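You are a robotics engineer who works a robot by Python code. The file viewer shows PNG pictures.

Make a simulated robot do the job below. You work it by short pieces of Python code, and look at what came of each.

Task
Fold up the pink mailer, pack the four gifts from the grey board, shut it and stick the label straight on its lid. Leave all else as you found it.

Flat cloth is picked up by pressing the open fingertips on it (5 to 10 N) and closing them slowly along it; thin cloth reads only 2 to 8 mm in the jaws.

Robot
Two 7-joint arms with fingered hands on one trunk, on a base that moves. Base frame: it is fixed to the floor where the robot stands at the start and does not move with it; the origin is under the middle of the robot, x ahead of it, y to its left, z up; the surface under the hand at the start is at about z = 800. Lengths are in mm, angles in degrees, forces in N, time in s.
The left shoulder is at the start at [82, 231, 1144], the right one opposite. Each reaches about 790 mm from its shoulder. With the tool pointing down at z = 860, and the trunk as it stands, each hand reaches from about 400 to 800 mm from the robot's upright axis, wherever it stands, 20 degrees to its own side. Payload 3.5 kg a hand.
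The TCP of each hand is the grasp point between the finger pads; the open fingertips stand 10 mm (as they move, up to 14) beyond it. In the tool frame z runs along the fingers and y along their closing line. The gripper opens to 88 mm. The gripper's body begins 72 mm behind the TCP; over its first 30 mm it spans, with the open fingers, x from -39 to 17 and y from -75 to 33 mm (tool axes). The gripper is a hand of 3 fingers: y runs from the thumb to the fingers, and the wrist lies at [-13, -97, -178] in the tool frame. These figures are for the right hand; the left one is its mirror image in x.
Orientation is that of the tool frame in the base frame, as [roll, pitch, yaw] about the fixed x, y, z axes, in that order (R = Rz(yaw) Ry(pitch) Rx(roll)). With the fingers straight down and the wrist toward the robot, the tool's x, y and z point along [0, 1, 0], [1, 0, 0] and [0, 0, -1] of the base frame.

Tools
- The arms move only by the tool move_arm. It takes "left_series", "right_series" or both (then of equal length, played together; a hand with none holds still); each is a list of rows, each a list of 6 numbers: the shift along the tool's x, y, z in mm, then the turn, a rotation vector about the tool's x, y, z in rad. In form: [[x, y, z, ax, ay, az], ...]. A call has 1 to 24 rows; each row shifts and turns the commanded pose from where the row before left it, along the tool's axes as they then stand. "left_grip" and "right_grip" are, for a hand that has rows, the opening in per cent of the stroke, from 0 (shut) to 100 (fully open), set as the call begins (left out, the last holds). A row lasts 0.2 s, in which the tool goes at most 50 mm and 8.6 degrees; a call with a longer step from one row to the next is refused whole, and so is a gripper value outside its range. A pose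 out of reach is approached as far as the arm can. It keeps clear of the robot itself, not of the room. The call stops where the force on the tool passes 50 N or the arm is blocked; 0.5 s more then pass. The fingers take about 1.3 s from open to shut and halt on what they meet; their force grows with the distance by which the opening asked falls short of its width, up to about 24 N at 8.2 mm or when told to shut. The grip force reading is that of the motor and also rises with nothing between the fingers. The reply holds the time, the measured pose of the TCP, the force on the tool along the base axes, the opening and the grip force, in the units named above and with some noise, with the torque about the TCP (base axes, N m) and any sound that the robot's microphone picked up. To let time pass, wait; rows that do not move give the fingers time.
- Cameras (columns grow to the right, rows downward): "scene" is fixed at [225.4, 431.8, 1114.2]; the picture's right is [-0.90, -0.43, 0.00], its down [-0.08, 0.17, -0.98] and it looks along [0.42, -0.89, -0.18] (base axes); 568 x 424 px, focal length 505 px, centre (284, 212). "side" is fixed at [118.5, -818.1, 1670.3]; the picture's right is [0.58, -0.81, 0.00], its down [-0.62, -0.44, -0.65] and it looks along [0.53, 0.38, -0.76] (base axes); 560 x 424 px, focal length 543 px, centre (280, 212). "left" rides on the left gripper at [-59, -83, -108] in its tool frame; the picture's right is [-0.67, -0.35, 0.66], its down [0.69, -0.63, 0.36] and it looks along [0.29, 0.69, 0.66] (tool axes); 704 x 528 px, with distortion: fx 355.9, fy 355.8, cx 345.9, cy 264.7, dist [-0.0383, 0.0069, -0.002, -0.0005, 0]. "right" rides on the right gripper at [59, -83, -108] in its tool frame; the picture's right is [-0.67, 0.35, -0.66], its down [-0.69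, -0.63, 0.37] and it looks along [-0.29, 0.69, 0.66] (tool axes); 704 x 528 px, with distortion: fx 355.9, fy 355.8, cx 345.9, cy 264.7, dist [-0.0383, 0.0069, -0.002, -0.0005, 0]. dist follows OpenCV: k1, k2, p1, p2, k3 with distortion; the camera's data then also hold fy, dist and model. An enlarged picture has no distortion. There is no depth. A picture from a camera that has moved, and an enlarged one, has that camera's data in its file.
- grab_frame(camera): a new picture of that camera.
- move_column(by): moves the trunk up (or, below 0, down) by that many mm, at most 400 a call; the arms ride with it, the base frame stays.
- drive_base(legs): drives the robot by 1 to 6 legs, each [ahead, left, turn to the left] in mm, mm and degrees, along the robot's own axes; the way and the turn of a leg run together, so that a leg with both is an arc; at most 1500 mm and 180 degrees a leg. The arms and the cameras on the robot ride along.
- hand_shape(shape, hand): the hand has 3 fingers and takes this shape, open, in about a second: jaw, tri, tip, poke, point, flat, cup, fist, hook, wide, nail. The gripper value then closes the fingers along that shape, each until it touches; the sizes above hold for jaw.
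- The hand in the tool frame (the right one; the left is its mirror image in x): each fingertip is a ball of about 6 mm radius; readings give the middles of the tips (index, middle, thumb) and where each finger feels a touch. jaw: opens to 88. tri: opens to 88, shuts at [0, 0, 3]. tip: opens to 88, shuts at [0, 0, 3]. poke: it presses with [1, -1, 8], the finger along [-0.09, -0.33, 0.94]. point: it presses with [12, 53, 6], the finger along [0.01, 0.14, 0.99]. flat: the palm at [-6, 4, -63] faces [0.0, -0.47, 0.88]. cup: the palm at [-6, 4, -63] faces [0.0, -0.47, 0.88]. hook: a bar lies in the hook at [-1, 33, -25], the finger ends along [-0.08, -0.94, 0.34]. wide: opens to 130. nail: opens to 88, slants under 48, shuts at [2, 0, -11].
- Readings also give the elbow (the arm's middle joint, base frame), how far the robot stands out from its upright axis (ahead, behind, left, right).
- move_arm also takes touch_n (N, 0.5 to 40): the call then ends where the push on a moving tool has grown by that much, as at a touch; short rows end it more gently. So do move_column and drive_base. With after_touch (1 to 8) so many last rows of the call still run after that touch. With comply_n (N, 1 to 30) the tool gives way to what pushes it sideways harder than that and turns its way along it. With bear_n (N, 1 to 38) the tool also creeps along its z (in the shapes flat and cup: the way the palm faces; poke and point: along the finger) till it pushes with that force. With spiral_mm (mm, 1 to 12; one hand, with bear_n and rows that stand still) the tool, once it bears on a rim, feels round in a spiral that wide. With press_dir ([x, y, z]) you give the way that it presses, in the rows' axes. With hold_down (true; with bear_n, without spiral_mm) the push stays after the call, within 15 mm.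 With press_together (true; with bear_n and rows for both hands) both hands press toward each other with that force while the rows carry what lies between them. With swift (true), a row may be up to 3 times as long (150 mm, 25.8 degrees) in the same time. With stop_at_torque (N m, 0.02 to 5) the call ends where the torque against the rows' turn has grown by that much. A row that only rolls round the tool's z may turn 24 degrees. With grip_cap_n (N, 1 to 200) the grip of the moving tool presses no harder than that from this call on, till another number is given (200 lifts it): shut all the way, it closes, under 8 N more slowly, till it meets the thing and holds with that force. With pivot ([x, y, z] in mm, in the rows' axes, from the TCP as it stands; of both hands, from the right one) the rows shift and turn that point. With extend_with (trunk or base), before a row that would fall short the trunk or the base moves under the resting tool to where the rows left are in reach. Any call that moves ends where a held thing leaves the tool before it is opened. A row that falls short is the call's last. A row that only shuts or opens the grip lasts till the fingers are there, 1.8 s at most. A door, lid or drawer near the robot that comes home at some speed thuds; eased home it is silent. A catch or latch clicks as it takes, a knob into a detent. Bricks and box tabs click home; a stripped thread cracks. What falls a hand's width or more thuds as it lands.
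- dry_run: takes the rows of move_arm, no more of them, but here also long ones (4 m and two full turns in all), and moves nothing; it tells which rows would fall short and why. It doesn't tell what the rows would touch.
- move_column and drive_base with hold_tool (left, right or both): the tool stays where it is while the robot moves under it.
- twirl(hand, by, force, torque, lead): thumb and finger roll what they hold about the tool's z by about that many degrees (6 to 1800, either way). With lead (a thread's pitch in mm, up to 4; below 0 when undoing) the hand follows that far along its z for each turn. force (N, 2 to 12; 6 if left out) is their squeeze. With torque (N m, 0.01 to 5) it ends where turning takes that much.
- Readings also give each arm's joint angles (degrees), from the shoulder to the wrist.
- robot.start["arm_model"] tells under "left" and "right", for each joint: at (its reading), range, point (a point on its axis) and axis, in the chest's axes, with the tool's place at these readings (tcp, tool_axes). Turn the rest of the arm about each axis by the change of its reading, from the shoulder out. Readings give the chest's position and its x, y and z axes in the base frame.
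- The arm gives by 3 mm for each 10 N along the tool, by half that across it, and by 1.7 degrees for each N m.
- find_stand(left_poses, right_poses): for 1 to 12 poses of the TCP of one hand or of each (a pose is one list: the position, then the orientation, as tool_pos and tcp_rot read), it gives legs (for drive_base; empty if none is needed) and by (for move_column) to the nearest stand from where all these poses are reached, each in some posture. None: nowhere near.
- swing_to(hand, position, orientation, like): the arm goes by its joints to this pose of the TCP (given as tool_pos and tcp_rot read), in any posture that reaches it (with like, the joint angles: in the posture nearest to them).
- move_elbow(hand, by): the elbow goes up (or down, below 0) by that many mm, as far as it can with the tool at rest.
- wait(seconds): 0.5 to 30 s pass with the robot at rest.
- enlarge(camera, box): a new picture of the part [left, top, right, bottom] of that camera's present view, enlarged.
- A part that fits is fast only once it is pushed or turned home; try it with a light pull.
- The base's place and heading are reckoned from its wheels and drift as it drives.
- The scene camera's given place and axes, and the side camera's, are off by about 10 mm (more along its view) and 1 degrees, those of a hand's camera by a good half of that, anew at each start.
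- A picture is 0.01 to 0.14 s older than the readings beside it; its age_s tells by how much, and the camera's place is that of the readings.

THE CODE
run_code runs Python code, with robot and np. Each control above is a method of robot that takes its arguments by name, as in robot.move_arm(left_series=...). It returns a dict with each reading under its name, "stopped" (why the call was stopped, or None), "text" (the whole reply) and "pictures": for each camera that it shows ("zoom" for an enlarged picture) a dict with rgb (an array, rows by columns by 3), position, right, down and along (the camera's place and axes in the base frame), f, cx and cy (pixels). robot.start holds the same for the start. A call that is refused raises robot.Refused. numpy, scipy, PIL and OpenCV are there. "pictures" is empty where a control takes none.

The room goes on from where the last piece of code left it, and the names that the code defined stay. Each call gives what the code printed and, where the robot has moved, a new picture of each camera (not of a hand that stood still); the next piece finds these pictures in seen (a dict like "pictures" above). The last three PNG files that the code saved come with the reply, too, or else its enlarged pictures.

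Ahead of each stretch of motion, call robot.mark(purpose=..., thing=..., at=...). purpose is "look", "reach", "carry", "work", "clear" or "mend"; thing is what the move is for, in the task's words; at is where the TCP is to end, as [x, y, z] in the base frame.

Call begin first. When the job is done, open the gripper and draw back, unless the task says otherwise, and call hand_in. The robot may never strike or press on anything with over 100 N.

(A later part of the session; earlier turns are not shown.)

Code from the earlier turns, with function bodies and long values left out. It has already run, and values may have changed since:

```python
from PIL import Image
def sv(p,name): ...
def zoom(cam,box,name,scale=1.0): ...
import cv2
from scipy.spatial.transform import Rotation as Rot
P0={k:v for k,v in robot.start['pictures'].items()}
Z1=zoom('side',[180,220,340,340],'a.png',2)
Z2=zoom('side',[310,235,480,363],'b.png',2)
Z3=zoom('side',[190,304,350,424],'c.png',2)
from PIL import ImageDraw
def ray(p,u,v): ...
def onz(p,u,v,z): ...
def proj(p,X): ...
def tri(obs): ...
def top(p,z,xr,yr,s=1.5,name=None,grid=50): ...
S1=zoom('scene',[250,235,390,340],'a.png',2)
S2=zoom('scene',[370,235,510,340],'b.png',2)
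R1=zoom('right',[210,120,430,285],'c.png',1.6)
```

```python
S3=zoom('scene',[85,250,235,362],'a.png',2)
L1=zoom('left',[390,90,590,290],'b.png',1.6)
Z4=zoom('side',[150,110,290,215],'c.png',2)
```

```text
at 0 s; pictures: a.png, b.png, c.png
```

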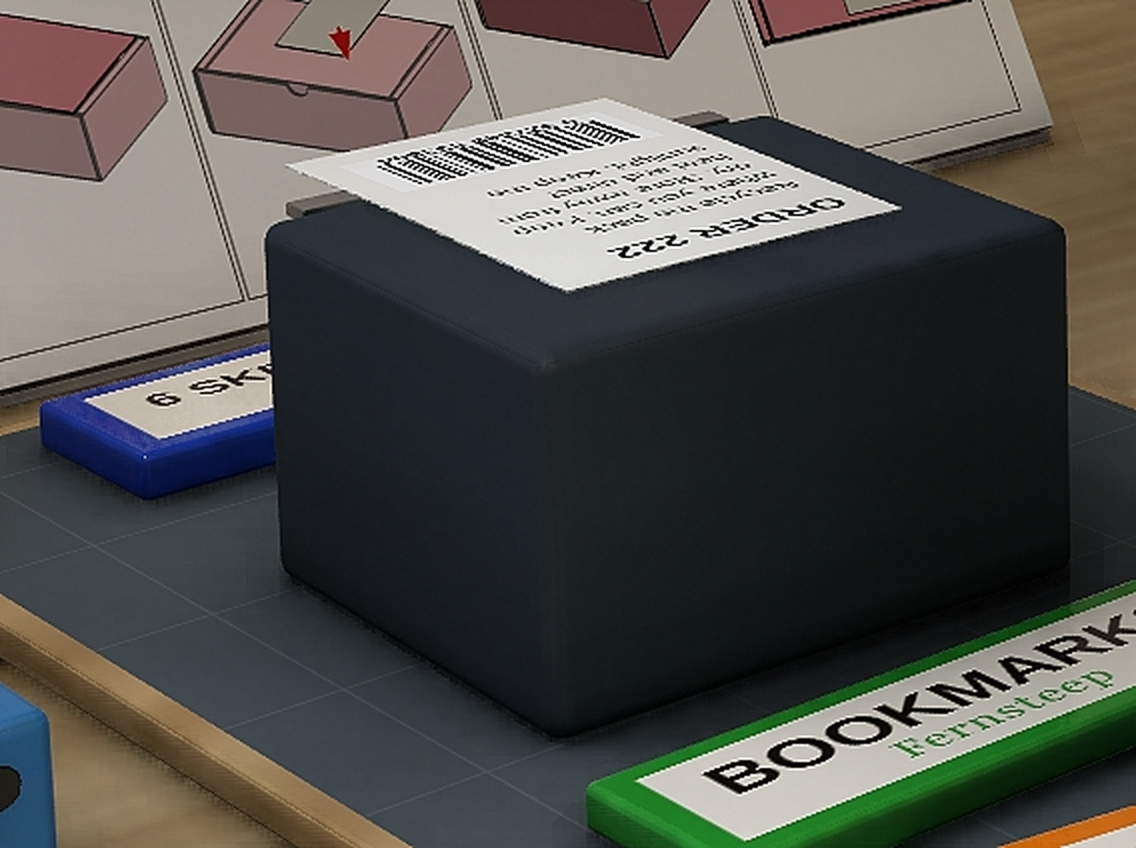

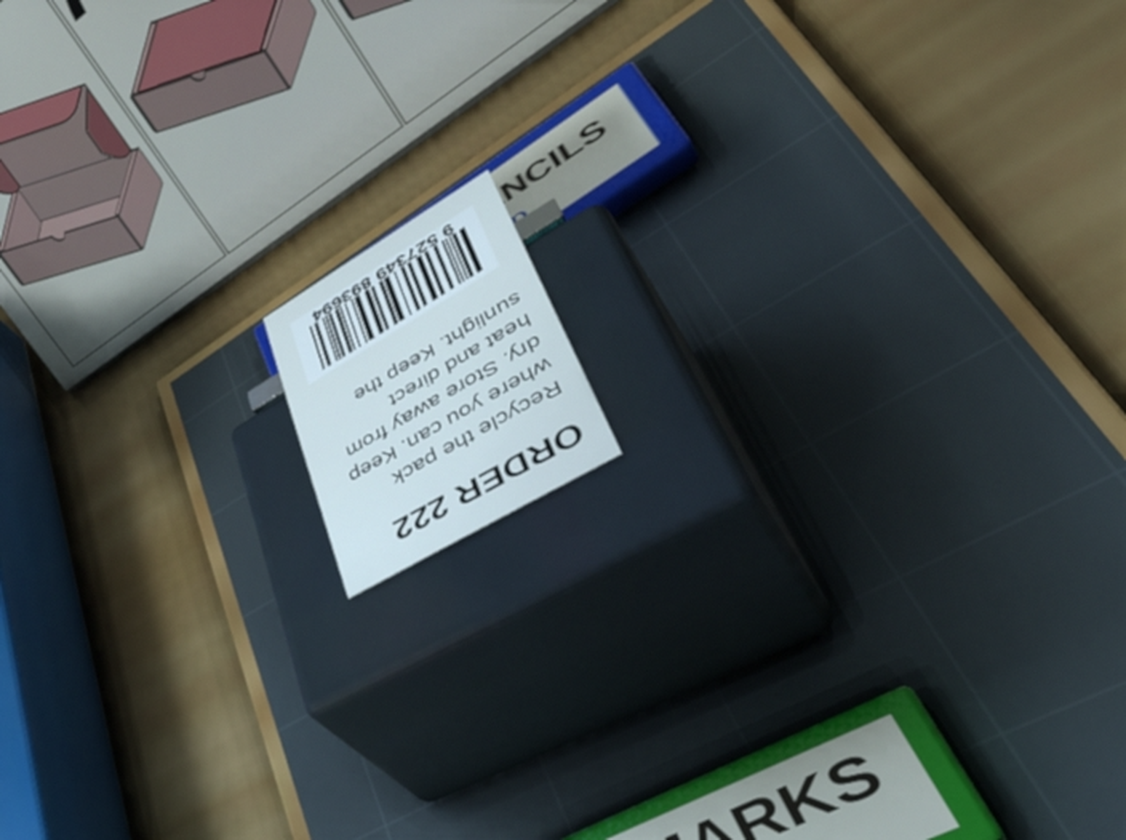

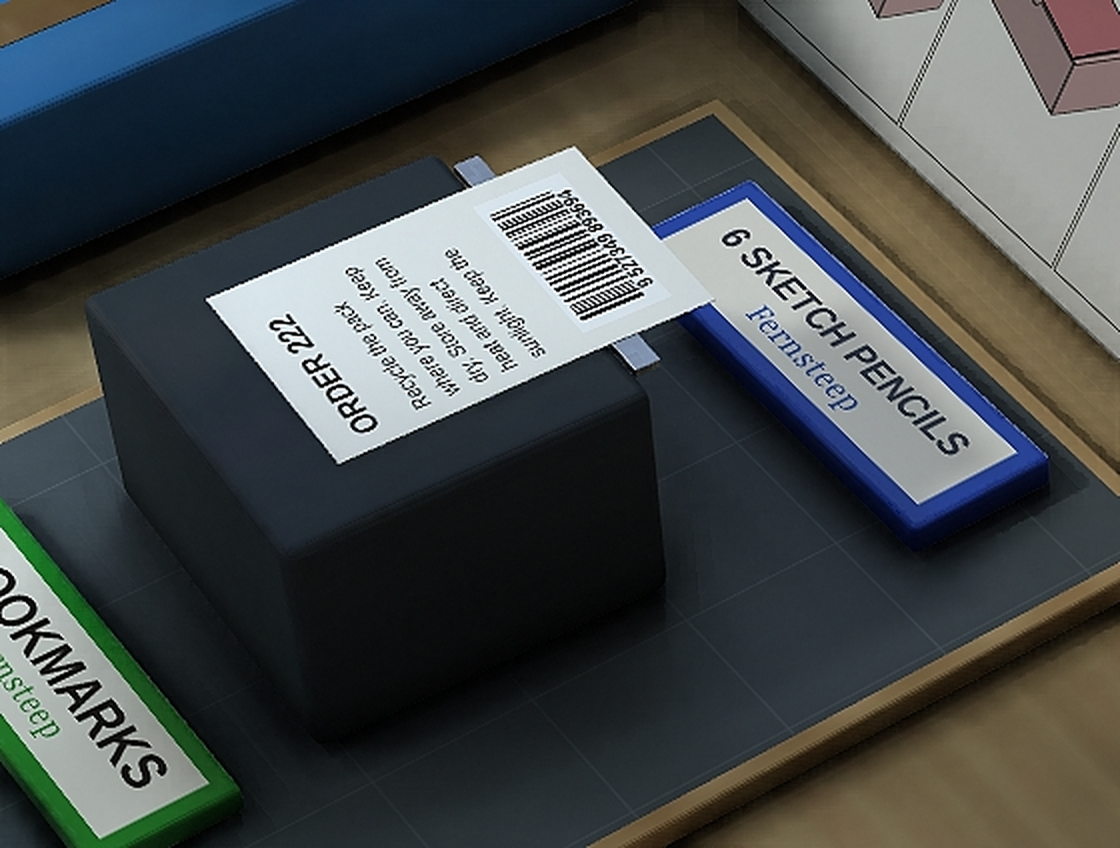

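```python
def RPY(r): return Rot.from_euler('xyz',r,degrees=True).as_matrix()
st=robot.start
def tips(s,h):
    R=RPY(s[h+'_tcp_rot']); return np.array(s[h+'_tool_pos'])+np.array(s[h+'_fingertips'])@R.T
def zoomm(cam,box,name,scale,pts=None):
    p=zoom(cam,box,name,scale)
    if pts is not None:
        im=Image.open(name); d=ImageDraw.Draw(im)
        for uv in proj(p,np.array(pts))*scale:
            d.ellipse([uv[0]-3,uv[1]-3,uv[0]+3,uv[1]+3],outline=(255,255,0))
        im.save(name)
        print(name,np.round(proj(p,np.array(pts))*scale,1).tolist())
    return p
TL=tips(st,'left');TR=tips(st,'right')
S4=zoomm('scene',[190,80,320,170],'a.png',2,TL)
S5=zoomm('scene',[380,180,490,262],'b.png',2,TR)
Z5=zoomm('side',[115,265,225,350],'c.png',2,TR)
```

```text
a.png [[251.3, 441.1], [182.7, 457.9], [882.5, 446.5]]
b.png [[196.7, 458.3], [208.8, 451.1], [826.7, 509.2]]
c.png [[719.2, 254.5], [794.8, 300.7], [299.9, 733.4]]
at 0 s; pictures: a.png, b.png, c.png
```

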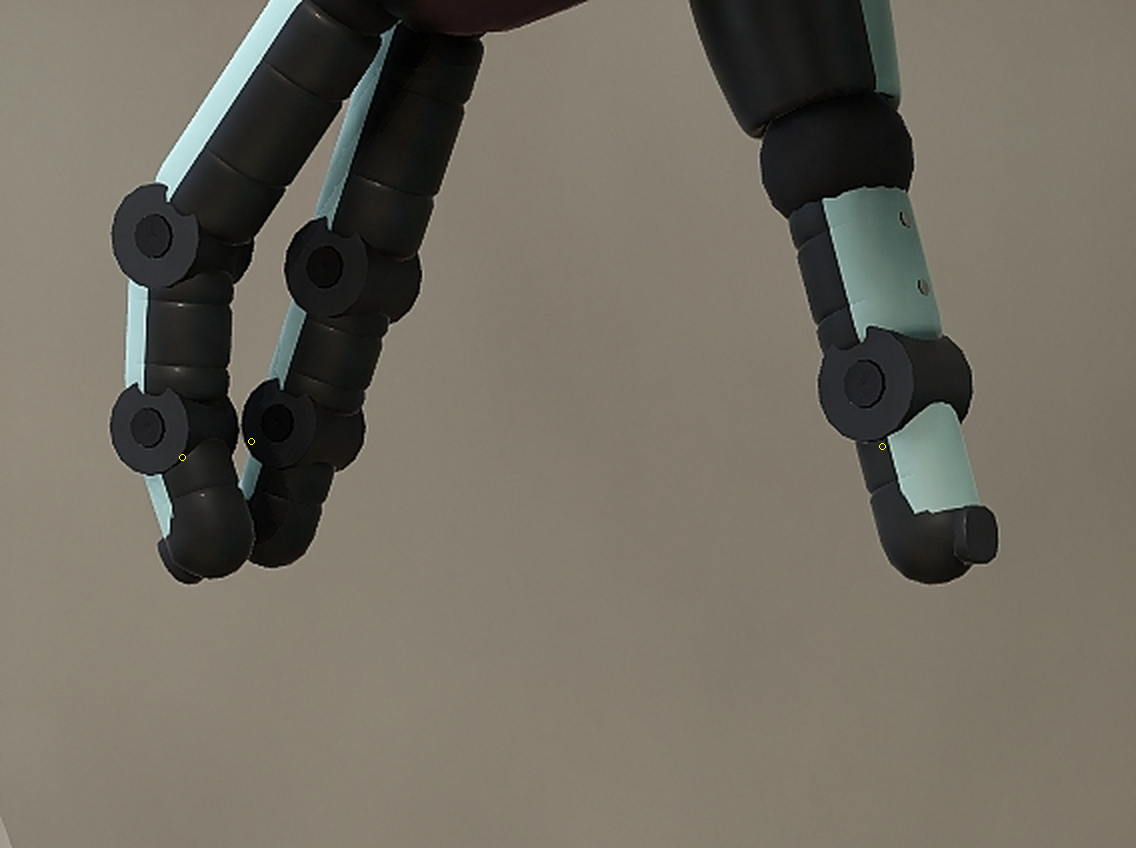

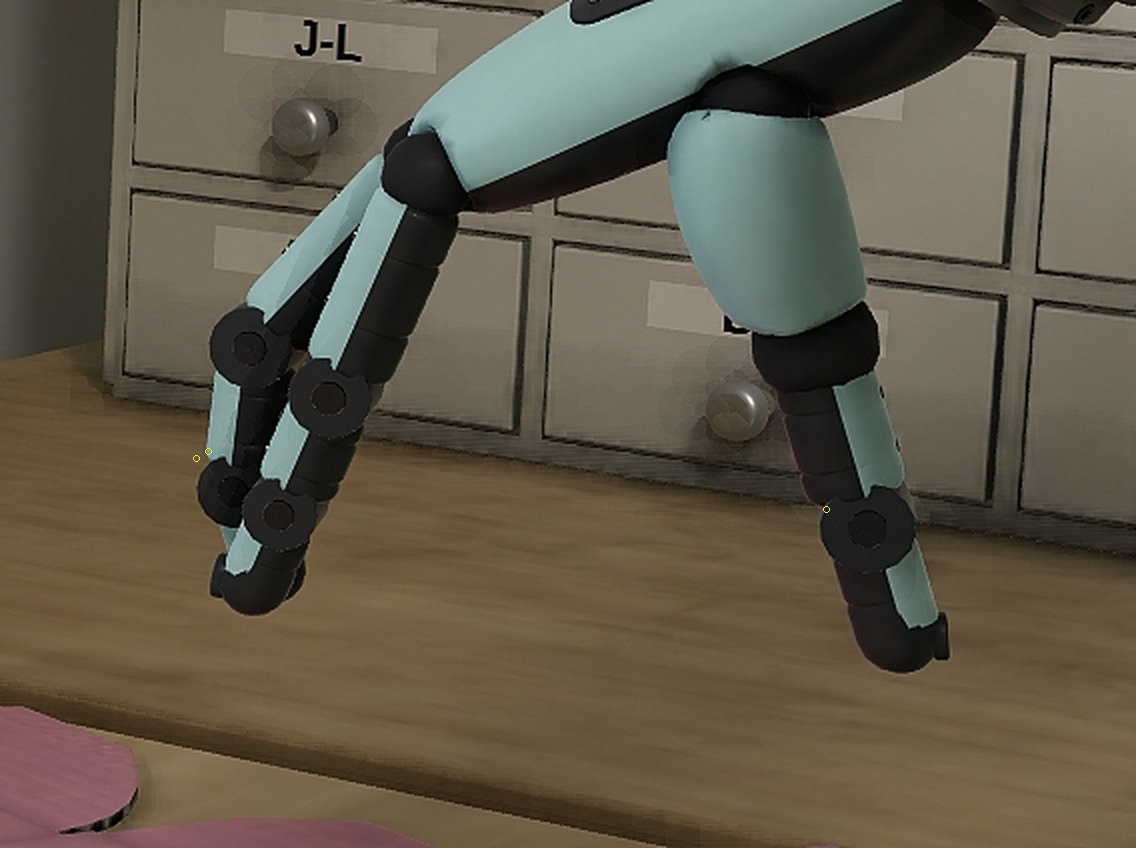

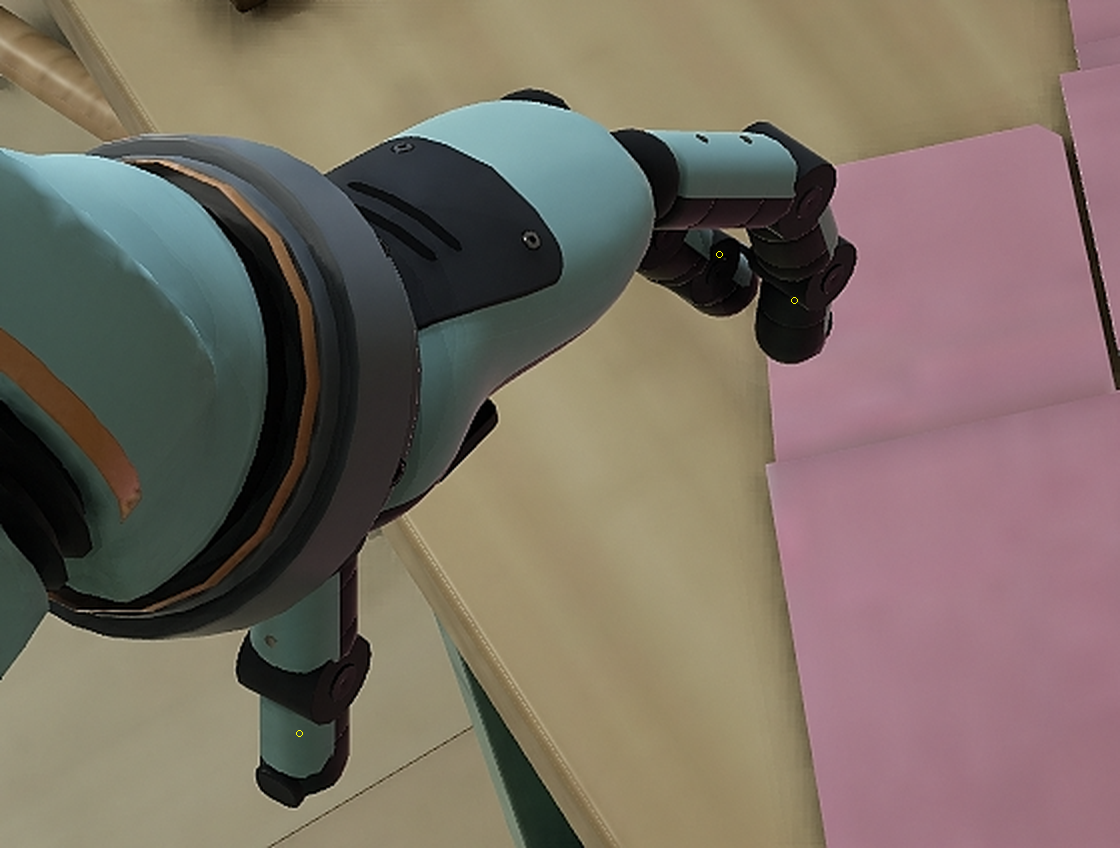

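```python
Z6=zoomm('side',[10,50,120,133],'a.png',2,TL)
R2=zoomm('right',[200,220,480,490],'b.png',1.6,TR)
L2=zoomm('left',[230,220,510,500],'c.png',1.6,TL)
```

```text
a.png [[804.0, 343.0], [756.6, 318.3], [315.3, 629.3]]
b.png [[636.0, 95.4], [687.4, 154.6], [368.2, 709.2]]
c.png [[434.1, 86.5], [385.7, 142.3], [685.0, 660.1]]
at 0 s; pictures: a.png, b.png, c.png
```

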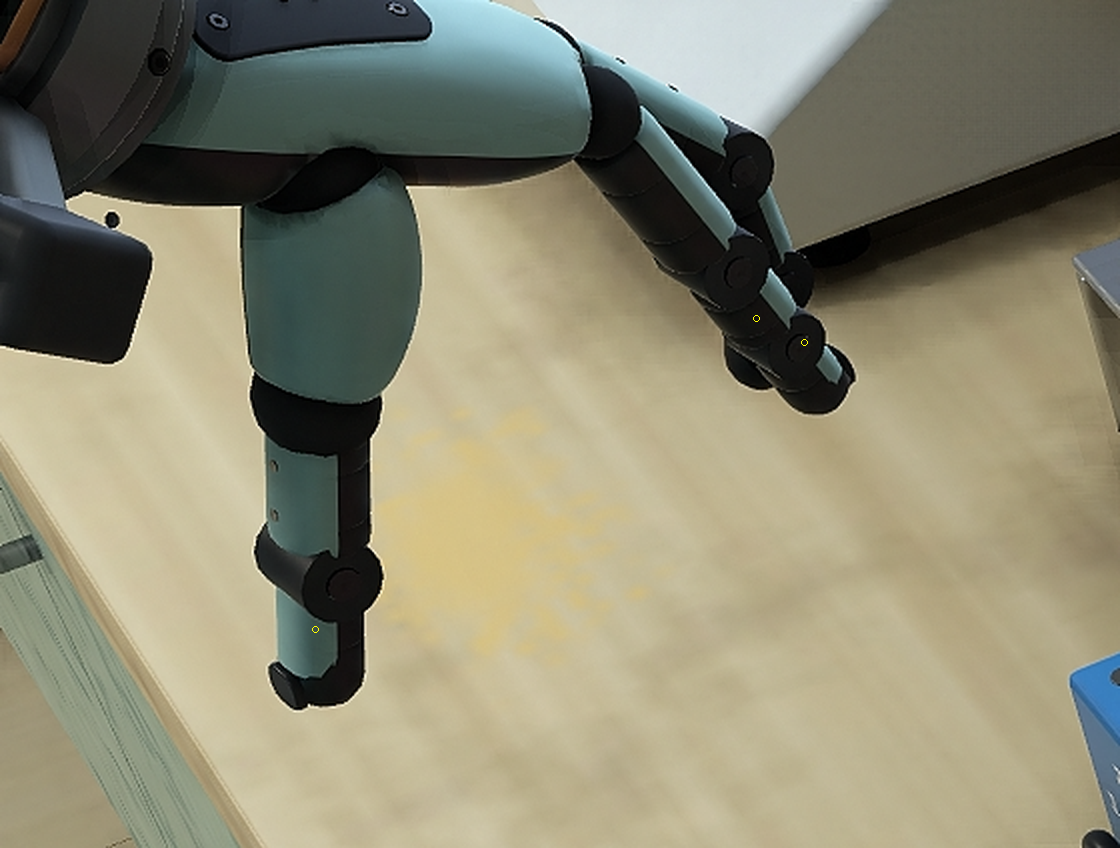

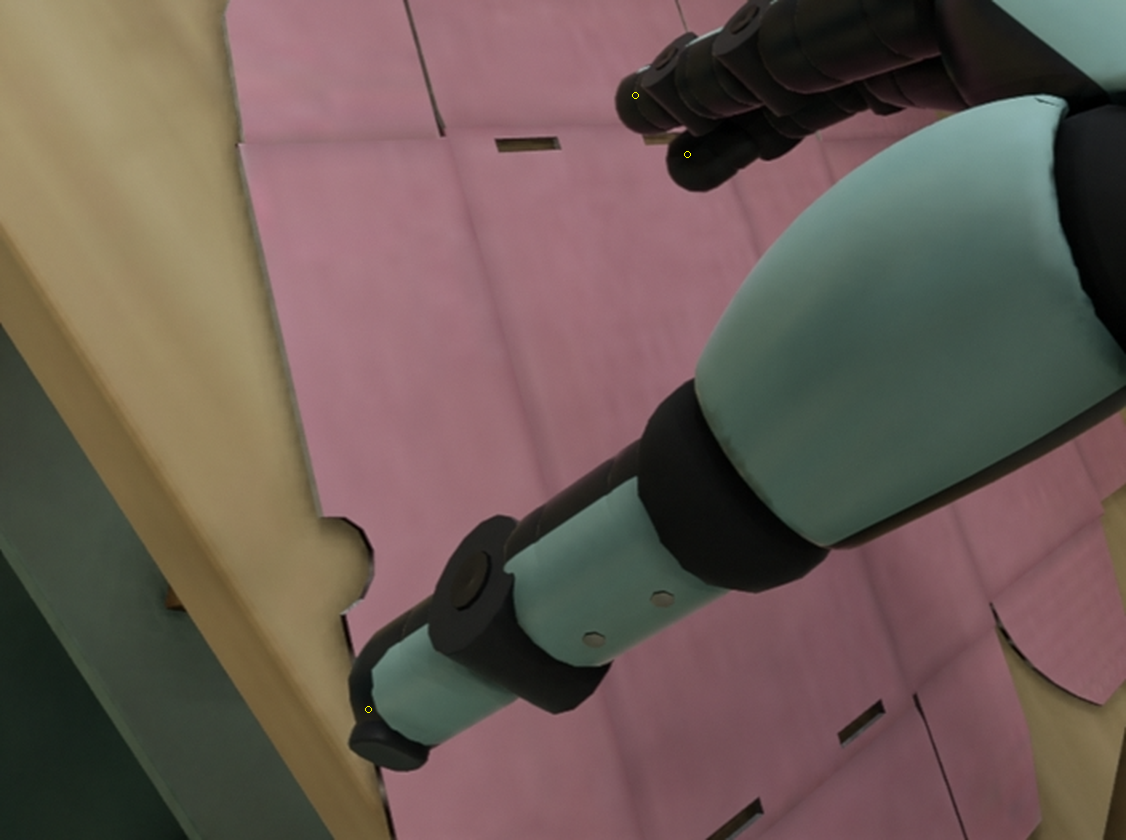

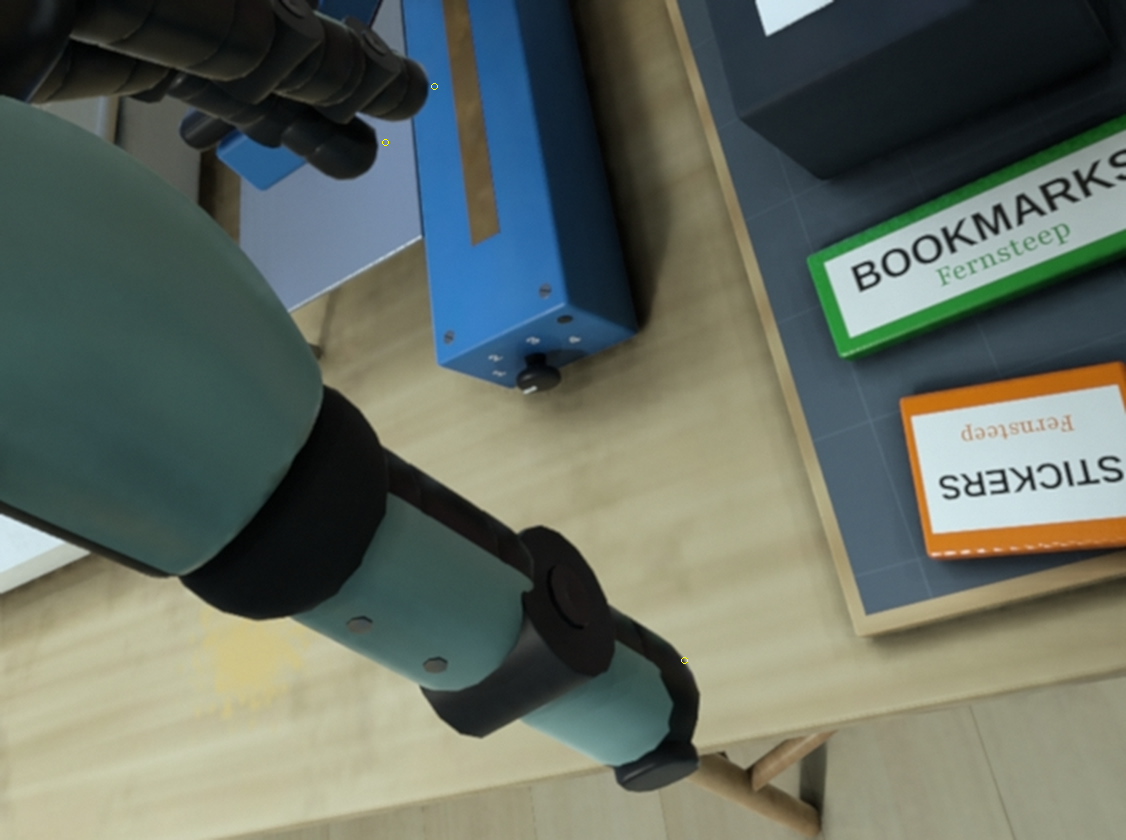

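```python
S6=zoom('scene',[155,300,345,424],'a.png',2)
L3=zoom('left',[440,240,704,440],'b.png',1.6)
Z7=zoom('side',[80,160,220,270],'c.png',2)
```

```text
at 0 s; pictures: a.png, b.png, c.png
```

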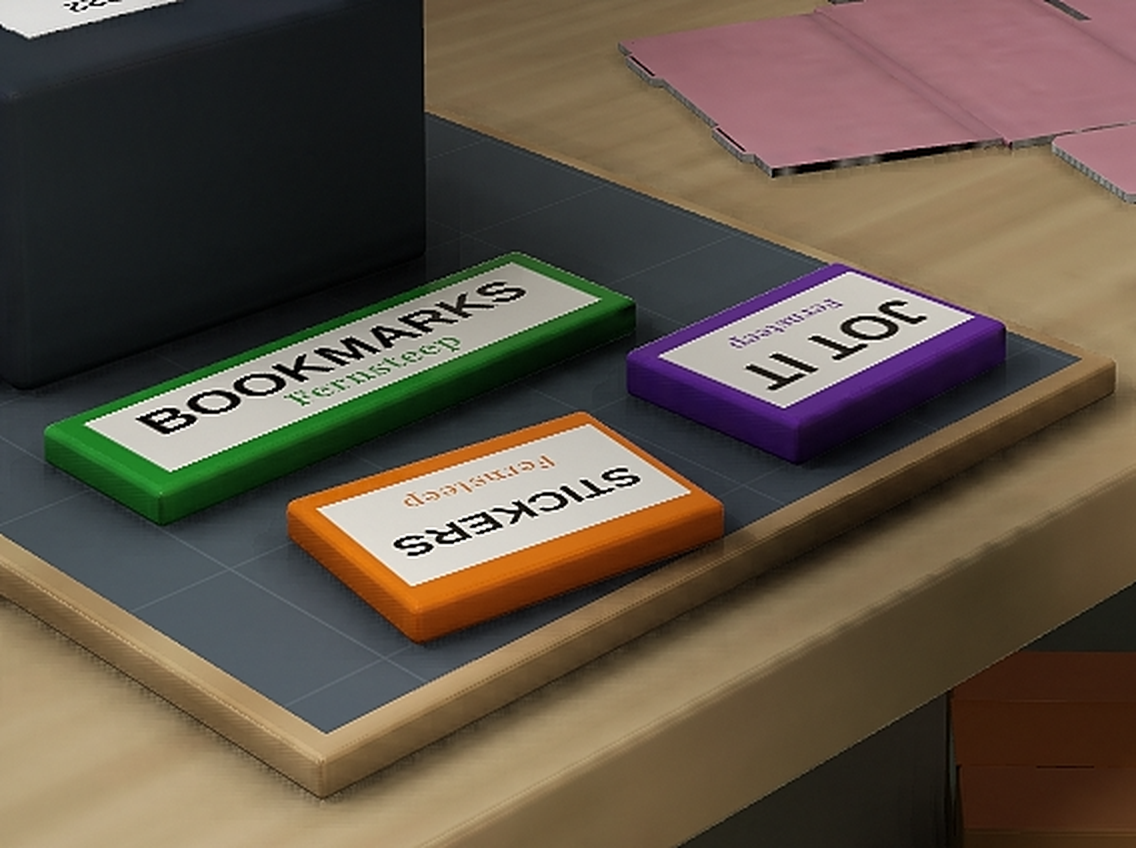

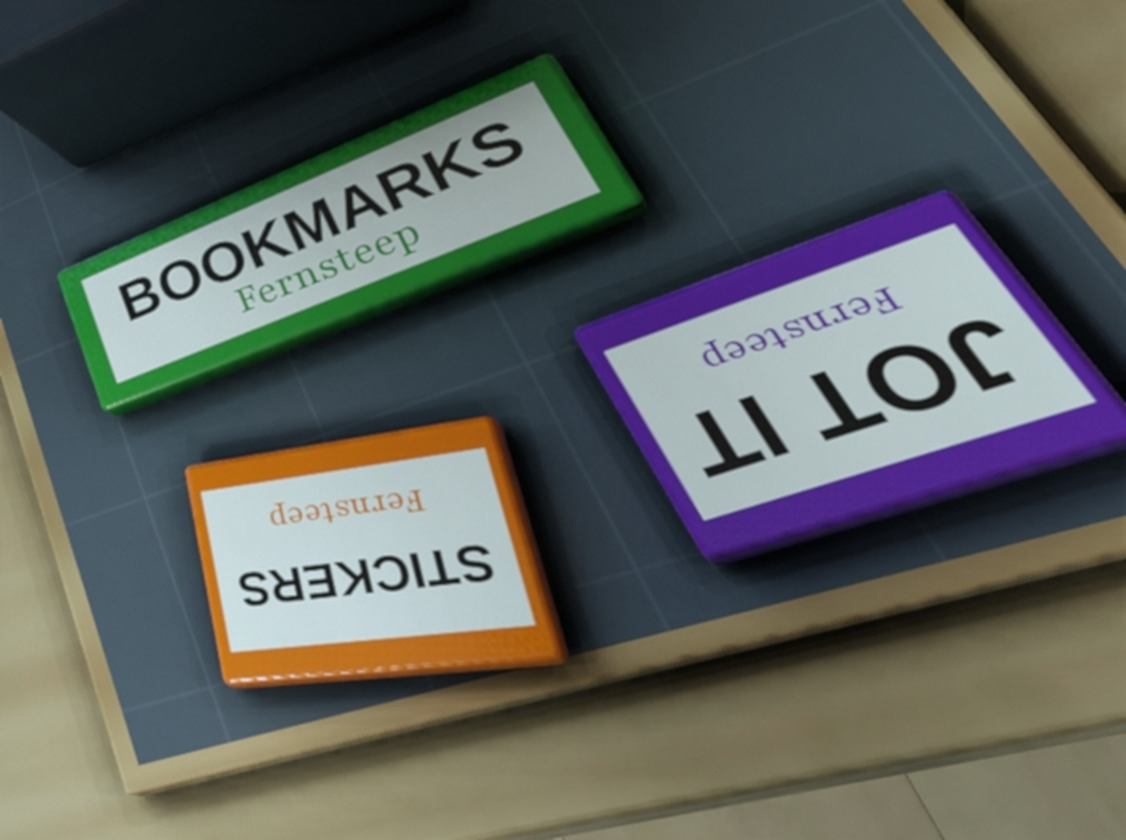

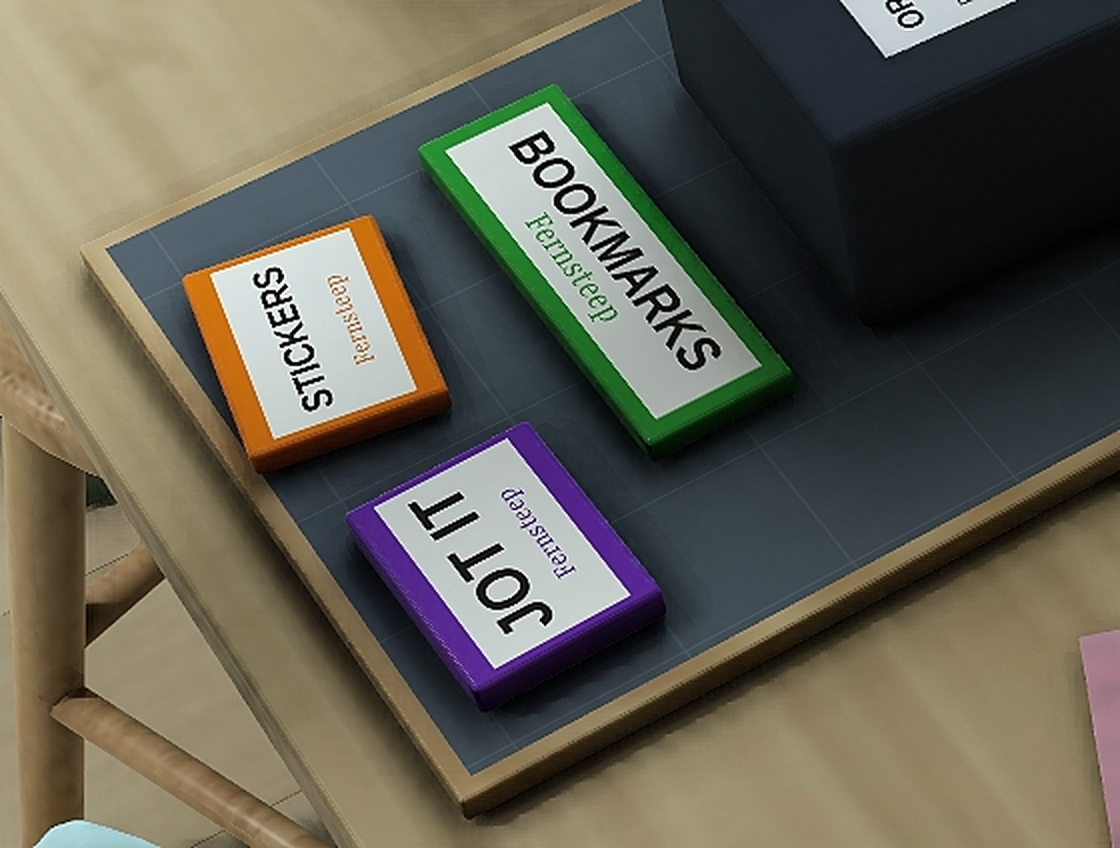

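```python
from scipy.optimize import least_squares
IM={'Z1':(Z1,'side',2),'Z2':(Z2,'side',2),'Z3':(Z3,'side',2),'Z4':(Z4,'side',2),'Z5':(Z5,'side',2),'Z6':(Z6,'side',2),'Z7':(Z7,'side',2),
'S1':(S1,'scene',2),'S2':(S2,'scene',2),'S3':(S3,'scene',2),'S4':(S4,'scene',2),'S5':(S5,'scene',2),'S6':(S6,'scene',2),
'R1':(R1,'right',1.6),'R2':(R2,'right',1.6),'L1':(L1,'left',1.6),'L2':(L2,'left',1.6),'L3':(L3,'left',1.6)}
OBS={
'inLF':[('Z1',262,162),('S1',279,608),('R1',316,76)],
'inLB':[('Z1',668,85),('S1',71,439),('R1',722,188)],
'outLF':[('Z1',282,371),('S1',600,570),('R1',373,387)],
'outLB':[('Z1',755,278),('S1',336,395),('R1',829,449)],
'earFLa':[('S1',762,645),('R1',148,408)],
'earFLb':[('S1',905,649),('R1',105,541)],
'earFLc':[('Z1',266,406),('S1',657,574),('R1',361,431)],
'frontTL':[('Z1',75,645),('Z3',5,61),('S1',1059,628),('S2',90,630),('R1',128,748),('R2',240,144)],
'earBLc':[('Z1',782,298),('R1',857,489)],
'earBLa':[('Z1',934,269),('S1',293,333)],
'wingLa':[('Z2',410,102),('S1',155,212)],
'wingLb':[('Z2',273,130),('S1',218,251)],
'lidFL':[('Z2',569,241),('S1',303,171)],
'notchL':[('Z3',56,386),('S2',453,568),('R2',321,516)],
'notchR':[('Z3',70,468),('S2',533,552),('R2',346,614)],
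'frontTR':[('Z3',130,846),('S2',858,497)],
'sLF1':[('Z1',399,580),('R1',552,740),('R2',495,139)],
'sLF2':[('Z1',500,558),('R1',657,736),('R2',557,136),('S1',783,462)],
'sLF3':[('Z1',503,572),('R1',662,757),('R2',561,149)],
'sLF4':[('Z1',402,594),('R1',558,763),('R2',498,153),('S1',860,495)],
'sRB1':[('Z3',789,660),('R2',838,735)],
'sRB2':[('Z3',902,632),('R2',881,699),('S2',332,286)],
'sRB3':[('Z3',907,650),('R2',885,712)],
'sRB4':[('Z3',793,679),('R2',842,748),('S2',409,311)],
'sRF2':[('Z3',613,704),('R2',759,797),('S2',504,358)],
'sRF4':[('Z3',501,751),('S2',592,387)],
'labFL':[('S3',285,164),('L1',264,320),('Z4',574,147)],
'labFR':[('S3',606,98),('L1',488,169),('Z4',716,300)],
'labNR':[('S3',902,208),('L1',622,453),('Z4',338,464)],
'labNL':[('S3',566,291),('L1',349,598),('Z4',206,299)],
'gFL':[('S6',83,424),('L3',81,281),('Z7',548,102)],
'gFR':[('S6',512,262),('L3',534,82),('Z7',762,365)],
'gNR':[('S6',601,299),('L3',600,191),('Z7',657,419)],
'gNL':[('S6',171,472),('L3',117,383),('Z7',445,150)],
'oFL':[('S6',316,505),('L3',201,491),('Z7',351,228)],
'oFR':[('S6',589,423),('L3',485,447),('Z7',416,390)],
'oNR':[('S6',692,492),('L3',535,625),('Z7',275,439)],
'oNL':[('S6',411,586),('L3',230,652),('Z7',209,273)],
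'pFL':[('S6',658,356),('L3',604,350),('Z7',505,437)],
'pFR':[('S6',850,271),('L3',955,223),('Z7',630,595)],
'pNR':[('S6',976,316),('L3',1096,402),('Z7',495,669)],
'pNL':[('S6',785,408),('L3',704,521),('Z7',372,507)],
'bdNL':[('S6',326,734),('L3',137,765),('Z7',105,249),('L2',866,615)],
'bdNR':[('S6',1082,359),('Z7',471,774)],
'bdFL':[('Z4',714,114),('L1',171,385)],
'bFR':[('Z4',1018,452),('L1',617,83)],
'bNR':[('Z4',920,504),('L1',659,143)],
'bFL':[('Z4',748,197),('S3',83,400)],
}
FIX=[(TL[0],[('S4',281,526),('Z6',815,378),('L2',396,88)]),(TL[1],[('S4',212,535),('Z6',759,354),('L2',343,146)]),(TL[2],[('S4',927,532),('Z6',322,667),('L2',650,705)]),
(TR[0],[('S5',257,579),('Z5',719,281),('R2',648,102)]),(TR[1],[('Z5',791,328),('R2',700,158)]),(TR[2],[('S5',897,629),('Z5',306,756),('R2',396,696)])]
CN=['scene','side','left','right']
def corr(p,c):
    # c: 6-vector in camera axes (shift mm, rot rad)
    A=np.array([p['right'],p['down'],p['along']]).T
    U,_,Vt=np.linalg.svd(A);A=U@Vt
    B=A@Rot.from_rotvec(c[3:6]).as_matrix()
    q=dict(p); q['position']=np.array(p['position'])+A@c[:3]; q['right'],q['down'],q['along']=B.T
    return q
names=list(OBS)
X0=np.array([tri([(IM[i][0],u/IM[i][2],v/IM[i][2]) for i,u,v in OBS[n]])[0] for n in names])
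flat=names[:26]
def res(x,verbose=False):
    C={c:x[6*i:6*i+6] for i,c in enumerate(CN)}; X=x[25:].reshape(-1,3); zt=x[24]
    Q={k:corr(v[0],C[v[1]]) for k,v in IM.items()}
    r=[]
    for n,Xi in zip(names,X):
        for i,u,v in OBS[n]:
            e=(proj(Q[i],Xi)*IM[i][2]-[u,v]); r+=list(e/1.5)
            if verbose and np.abs(e).max()>3: print(n,i,e.round(1))
        if n in flat: r.append((Xi[2]-zt)/0.5)
    for Xi,ob in FIX:
        for i,u,v in ob:
            d=np.linalg.norm(Xi-Q[i]['position']); e=(proj(Q[i],Xi)*IM[i][2]-[u,v])/IM[i][2]/Q[i]['f']*d
            r+=list(e/0.8)
            if verbose: print('tip',i,e.round(1))
    for c in CN:
        s=(10,0.017) if c in('scene','side') else (5,0.01)
        r+=list(C[c][:3]/s[0])+list(C[c][3:]/s[1])
    return np.array(r)
sol=least_squares(res,np.r_[np.zeros(24),802,X0.ravel()],loss='soft_l1',x_scale='jac')
res(sol.x,True)
CAL={c:sol.x[6*i:6*i+6] for i,c in enumerate(CN)}
print({c:(v[:3].round(1),np.degrees(v[3:]).round(2)) for c,v in CAL.items()},sol.x[24])
PT=dict(zip(names,sol.x[25:].reshape(-1,3)))
for n in names: print(n,PT[n].round(1))
```

```text
tip S4 [-0.5 -0.8]
tip Z6 [-1.3  0.6]
tip L2 [0.1 0.2]
tip S4 [-0.7  0.3]
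tip Z6 [0.4 0.5]
tip L2 [0.8 0.2]
tip S4 [ 0.7 -0.1]
tip Z6 [0.1 0.1]
tip L2 [-1.1 -1. ]
tip S5 [-0.1 -0.7]
tip Z5 [-0.1 -0.2]
tip R2 [ 0.2 -0.1]
tip Z5 [ 0.4 -0.4]
tip R2 [-0.2  0.3]
tip S5 [1.3 0.6]
tip Z5 [-0.7  0.2]
tip R2 [ 0.7 -0.2]
{'scene': (array([-5.8, -6.7, 20.1]), array([ 0.72,  0.03, -0.31])), 'side': (array([ 2.6, -3. , -4.9]), array([ 0.1 , -0.1 ,  0.09])), 'left': (array([ 5.4, -0.1,  6.2]), array([0.22, 0.17, 0.01])), 'right': (array([-3.2,  1.5, -4.1]), array([0.75, 0.24, 0.24]))} 803.298973503338
inLF [ 591.5 -323.9  803.4]
inLB [ 683.6 -402.1  803.2]
outLF [ 538.7 -375.   803.3]
outLB [ 642.1 -462.8  802.6]
earFLa [ 493.8 -350.8  803.2]
earFLb [ 466.7 -361.7  803.2]
earFLc [ 527.3 -378.9  803.4]
frontTL [ 440.6 -386.4  803.2]
earBLc [ 639.3 -474.1  803.3]
earBLa [ 673.1 -502.9  803.1]
wingLa [ 757.3 -588.4  803.4]
wingLb [ 723.4 -560.2  803.6]
lidFL [ 740.2 -651.4  802.9]
notchL [ 379.2 -457.8  803. ]
notchR [ 365.  -475.1  803.3]
frontTR [ 304.1 -546.   803.2]
sLF1 [ 505.4 -443.3  803.3]
sLF2 [ 526.3 -461.1  803.5]
sLF3 [ 523.3 -464.4  803.4]
sLF4 [ 502.5 -446.7  803.3]
sRB1 [ 427.  -643.7  803.5]
sRB2 [ 447.9 -661.5  803.4]
sRB3 [ 445.3 -664.7  803.2]
sRB4 [ 424.2 -646.8  803.4]
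sRF2 [ 394.7 -616.2  803.5]
sRF4 [ 370.8 -601.6  803.4]
labFL [ 801.5 -169.8  884.5]
labFR [ 775.2 -241.3  884.4]
labNR [ 668.5 -201.   885.1]
labNL [ 695.3 -129.9  885. ]
gFL [644.  -81.5 818.5]
gFR [ 604.9 -201.4  818.5]
gNR [ 574.2 -191.4  818.4]
gNL [612.9 -71.5 818.5]
oFL [575.9 -71.8 818.9]
oFR [ 544.  -131.1  818.6]
oNR [ 509.2 -112.5  818.4]
oNL [540.8 -52.6 818.6]
pFL [ 544.7 -164.7  820.7]
pFR [ 525.1 -229.5  820.6]
pNR [ 487.2 -217.9  820.5]
pNL [ 506.8 -153.1  820.6]
bdNL [534.7 -13.3 809.5]
bdNR [ 464.4 -229.5  809.6]
bdFL [ 903.6 -132.9  808.3]
bFR [ 827.7 -303.1  820.8]
bNR [ 795.4 -292.8  820.3]
bFL [ 868.4 -174.6  820.7]
at 0 s; pictures: none, as the robot has not moved
```

```python
def C(p,cam): return corr(p,CAL[cam])
v=(PT['frontTL']-PT['frontTR'])[:2]; v/=np.linalg.norm(v); u=np.array([v[1],-v[0]])
print(np.degrees(np.arctan2(u[1],u[0])))
O=((PT['sLF1']+PT['sLF2']+PT['sLF3']+PT['sLF4']+PT['sRB1']+PT['sRB2']+PT['sRB3']+PT['sRB4'])/8)[:2]
print(O)
for n in flat: print(n,((PT[n][:2]-O)@u).round(1),((PT[n][:2]-O)@v).round(1))
def topf(p,z,O,ang,ur,vr,s=2,name=None,grid=50):
    a=np.radians(ang);u=np.array([np.cos(a),np.sin(a)]);v=np.array([-u[1],u[0]])
    us=np.arange(ur[1],ur[0],-1/s); vs=np.arange(vr[1],vr[0],-1/s)
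    U,V=np.meshgrid(us,vs,indexing='ij')
    XY=O[:2]+U[...,None]*u+V[...,None]*v
    uv=proj(p,np.concatenate([XY,np.full_like(U,z)[...,None]],-1)).astype(np.float32)
    im=cv2.remap(np.asarray(p['rgb']).astype(np.uint8),uv[...,0]-0.5,uv[...,1]-0.5,cv2.INTER_CUBIC)
    im=Image.fromarray(im); d=ImageDraw.Draw(im,'RGBA')
    if grid:
      for x in range(int(np.ceil(ur[0]/grid))*grid,ur[1],grid):
        d.line([(0,(ur[1]-x)*s),(im.width,(ur[1]-x)*s)],fill=(255,255,0,90),width=1); d.text((2,(ur[1]-x)*s),str(x),fill=(255,255,255))
      for y in range(int(np.ceil(vr[0]/grid))*grid,vr[1],grid):
        d.line([((vr[1]-y)*s,0),((vr[1]-y)*s,im.height)],fill=(255,255,0,90),width=1); d.text(((vr[1]-y)*s+2,2),str(y),fill=(255,255,255))
    if name: im.save(name)
    return im
Z8=robot.enlarge(camera='side',box=[180,180,502,424])['pictures']['zoom']
topf(C(Z8,'side'),803.3,O,-40.5,(-200,400),(-300,300),1.8,'a.png')
S7=robot.enlarge(camera='scene',box=[200,200,568,424])['pictures']['zoom']
topf(C(S7,'scene'),803.3,O,-40.5,(-300,400),(-500,300),1.3,'b.png')
def uvof(key,x,y,z=803.3):
    p,c,s=IM[key]; X=onz(C(p,c),x/s,y/s,z); return ((X[:2]-O)@u).round(1),((X[:2]-O)@v).round(1)
for n,a in {'backTL':('Z1',1062,435),'earBLb':('Z1',1004,329),'earBL root':('Z1',826,485),'earFL root':('Z1',320,591),'inner crease F':('Z1',294,352),'inner crease B':('Z1',733,263),'tabF1':('Z1',310,146),'tabF2':('Z1',385,131),'wing root front':('Z2',547,243),'wing root back':('Z2',157,329),'tuck rootL':('Z2',577,254),'tuck tip':('Z2',900,452),'tuck rootR':('Z2',848,824),'tuck side':('Z2',725,225),'notch deep':('Z3',107,425),'inRF':('S2',1067,333),'inRB':('S2',730,216),'crease front':('Z3',420,775),'crease back':('Z3',983,636)}.items(): print(n,uvof(*a))
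for n,a in {'tableedge1':('S2',130,846),'tableedge2':('S2',700,540),'corner':('S2',1092,318),'te3':('S6',590,770),'rightedge':('S2',200,137)}.items(): 
    p,c,s=IM[a[0]]; print(n,onz(C(p,c),a[1]/s,a[2]/s,800).round(1),uvof(*a,z=800))
```

```text
-40.54587770273624
[ 475.23875774 -554.03488802]
inLF -61.3 250.4
inLB 59.6 250.9
outLF -68.1 177.3
outLB 67.5 177.8
earFLa -118.0 166.5
earFLb -131.5 140.6
earFLc -74.3 166.9
frontTL -135.3 104.9
earBLc 72.7 167.4
earBLa 117.1 167.5
wingLa 236.7 157.3
wingLb 192.6 156.7
lidFL 264.6 98.2
notchL -135.5 10.7
notchR -135.1 -11.7
frontTR -135.3 -105.1
sLF1 -49.1 103.7
sLF2 -21.6 103.8
sLF3 -21.7 99.4
sLF4 -49.0 99.3
sRB1 21.6 -99.5
sRB2 49.1 -99.4
sRB3 49.2 -103.5
sRB4 21.5 -103.7
sRF2 -20.8 -99.6
sRF4 -48.4 -104.0
backTL (np.float64(135.5), np.float64(105.2))
earBLb (np.float64(130.3), np.float64(142.8))
earBL root (np.float64(68.7), np.float64(105.1))
earFL root (np.float64(-70.1), np.float64(105.4))
inner crease F (np.float64(-63.6), np.float64(182.8))
inner crease B (np.float64(62.4), np.float64(183.1))
tabF1 (np.float64(-46.7), np.float64(253.4))
tabF2 (np.float64(-24.5), np.float64(253.6))
wing root front (np.float64(257.9), np.float64(98.8))
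wing root back (np.float64(137.3), np.float64(97.7))
tuck rootL (np.float64(265.0), np.float64(93.0))
tuck tip (np.float64(327.9), np.float64(8.2))
tuck rootR (np.float64(266.1), np.float64(-92.0))
tuck side (np.float64(311.4), np.float64(92.2))
notch deep (np.float64(-124.7), np.float64(-2.6))
inRF (np.float64(-60.1), np.float64(-250.3))
inRB (np.float64(62.2), np.float64(-250.5))
crease front (np.float64(-67.9), np.float64(-105.0))
crease back (np.float64(67.5), np.float64(-104.7))
tableedge1 [ 407.6 -290.8  800. ] (np.float64(-222.6), np.float64(156.1))
tableedge2 [ 333.8 -509.   800. ] (np.float64(-136.8), np.float64(-57.7))
corner [ 261.8 -734.6  800. ] (np.float64(-44.8), np.float64(-276.0))
te3 [492.5 -38.1 800. ] (np.float64(-322.3), np.float64(403.3))
rightedge [ 520.8 -819.2  800. ] (np.float64(207.0), np.float64(-171.8))
at 0 s; pictures: a.png, b.png
```

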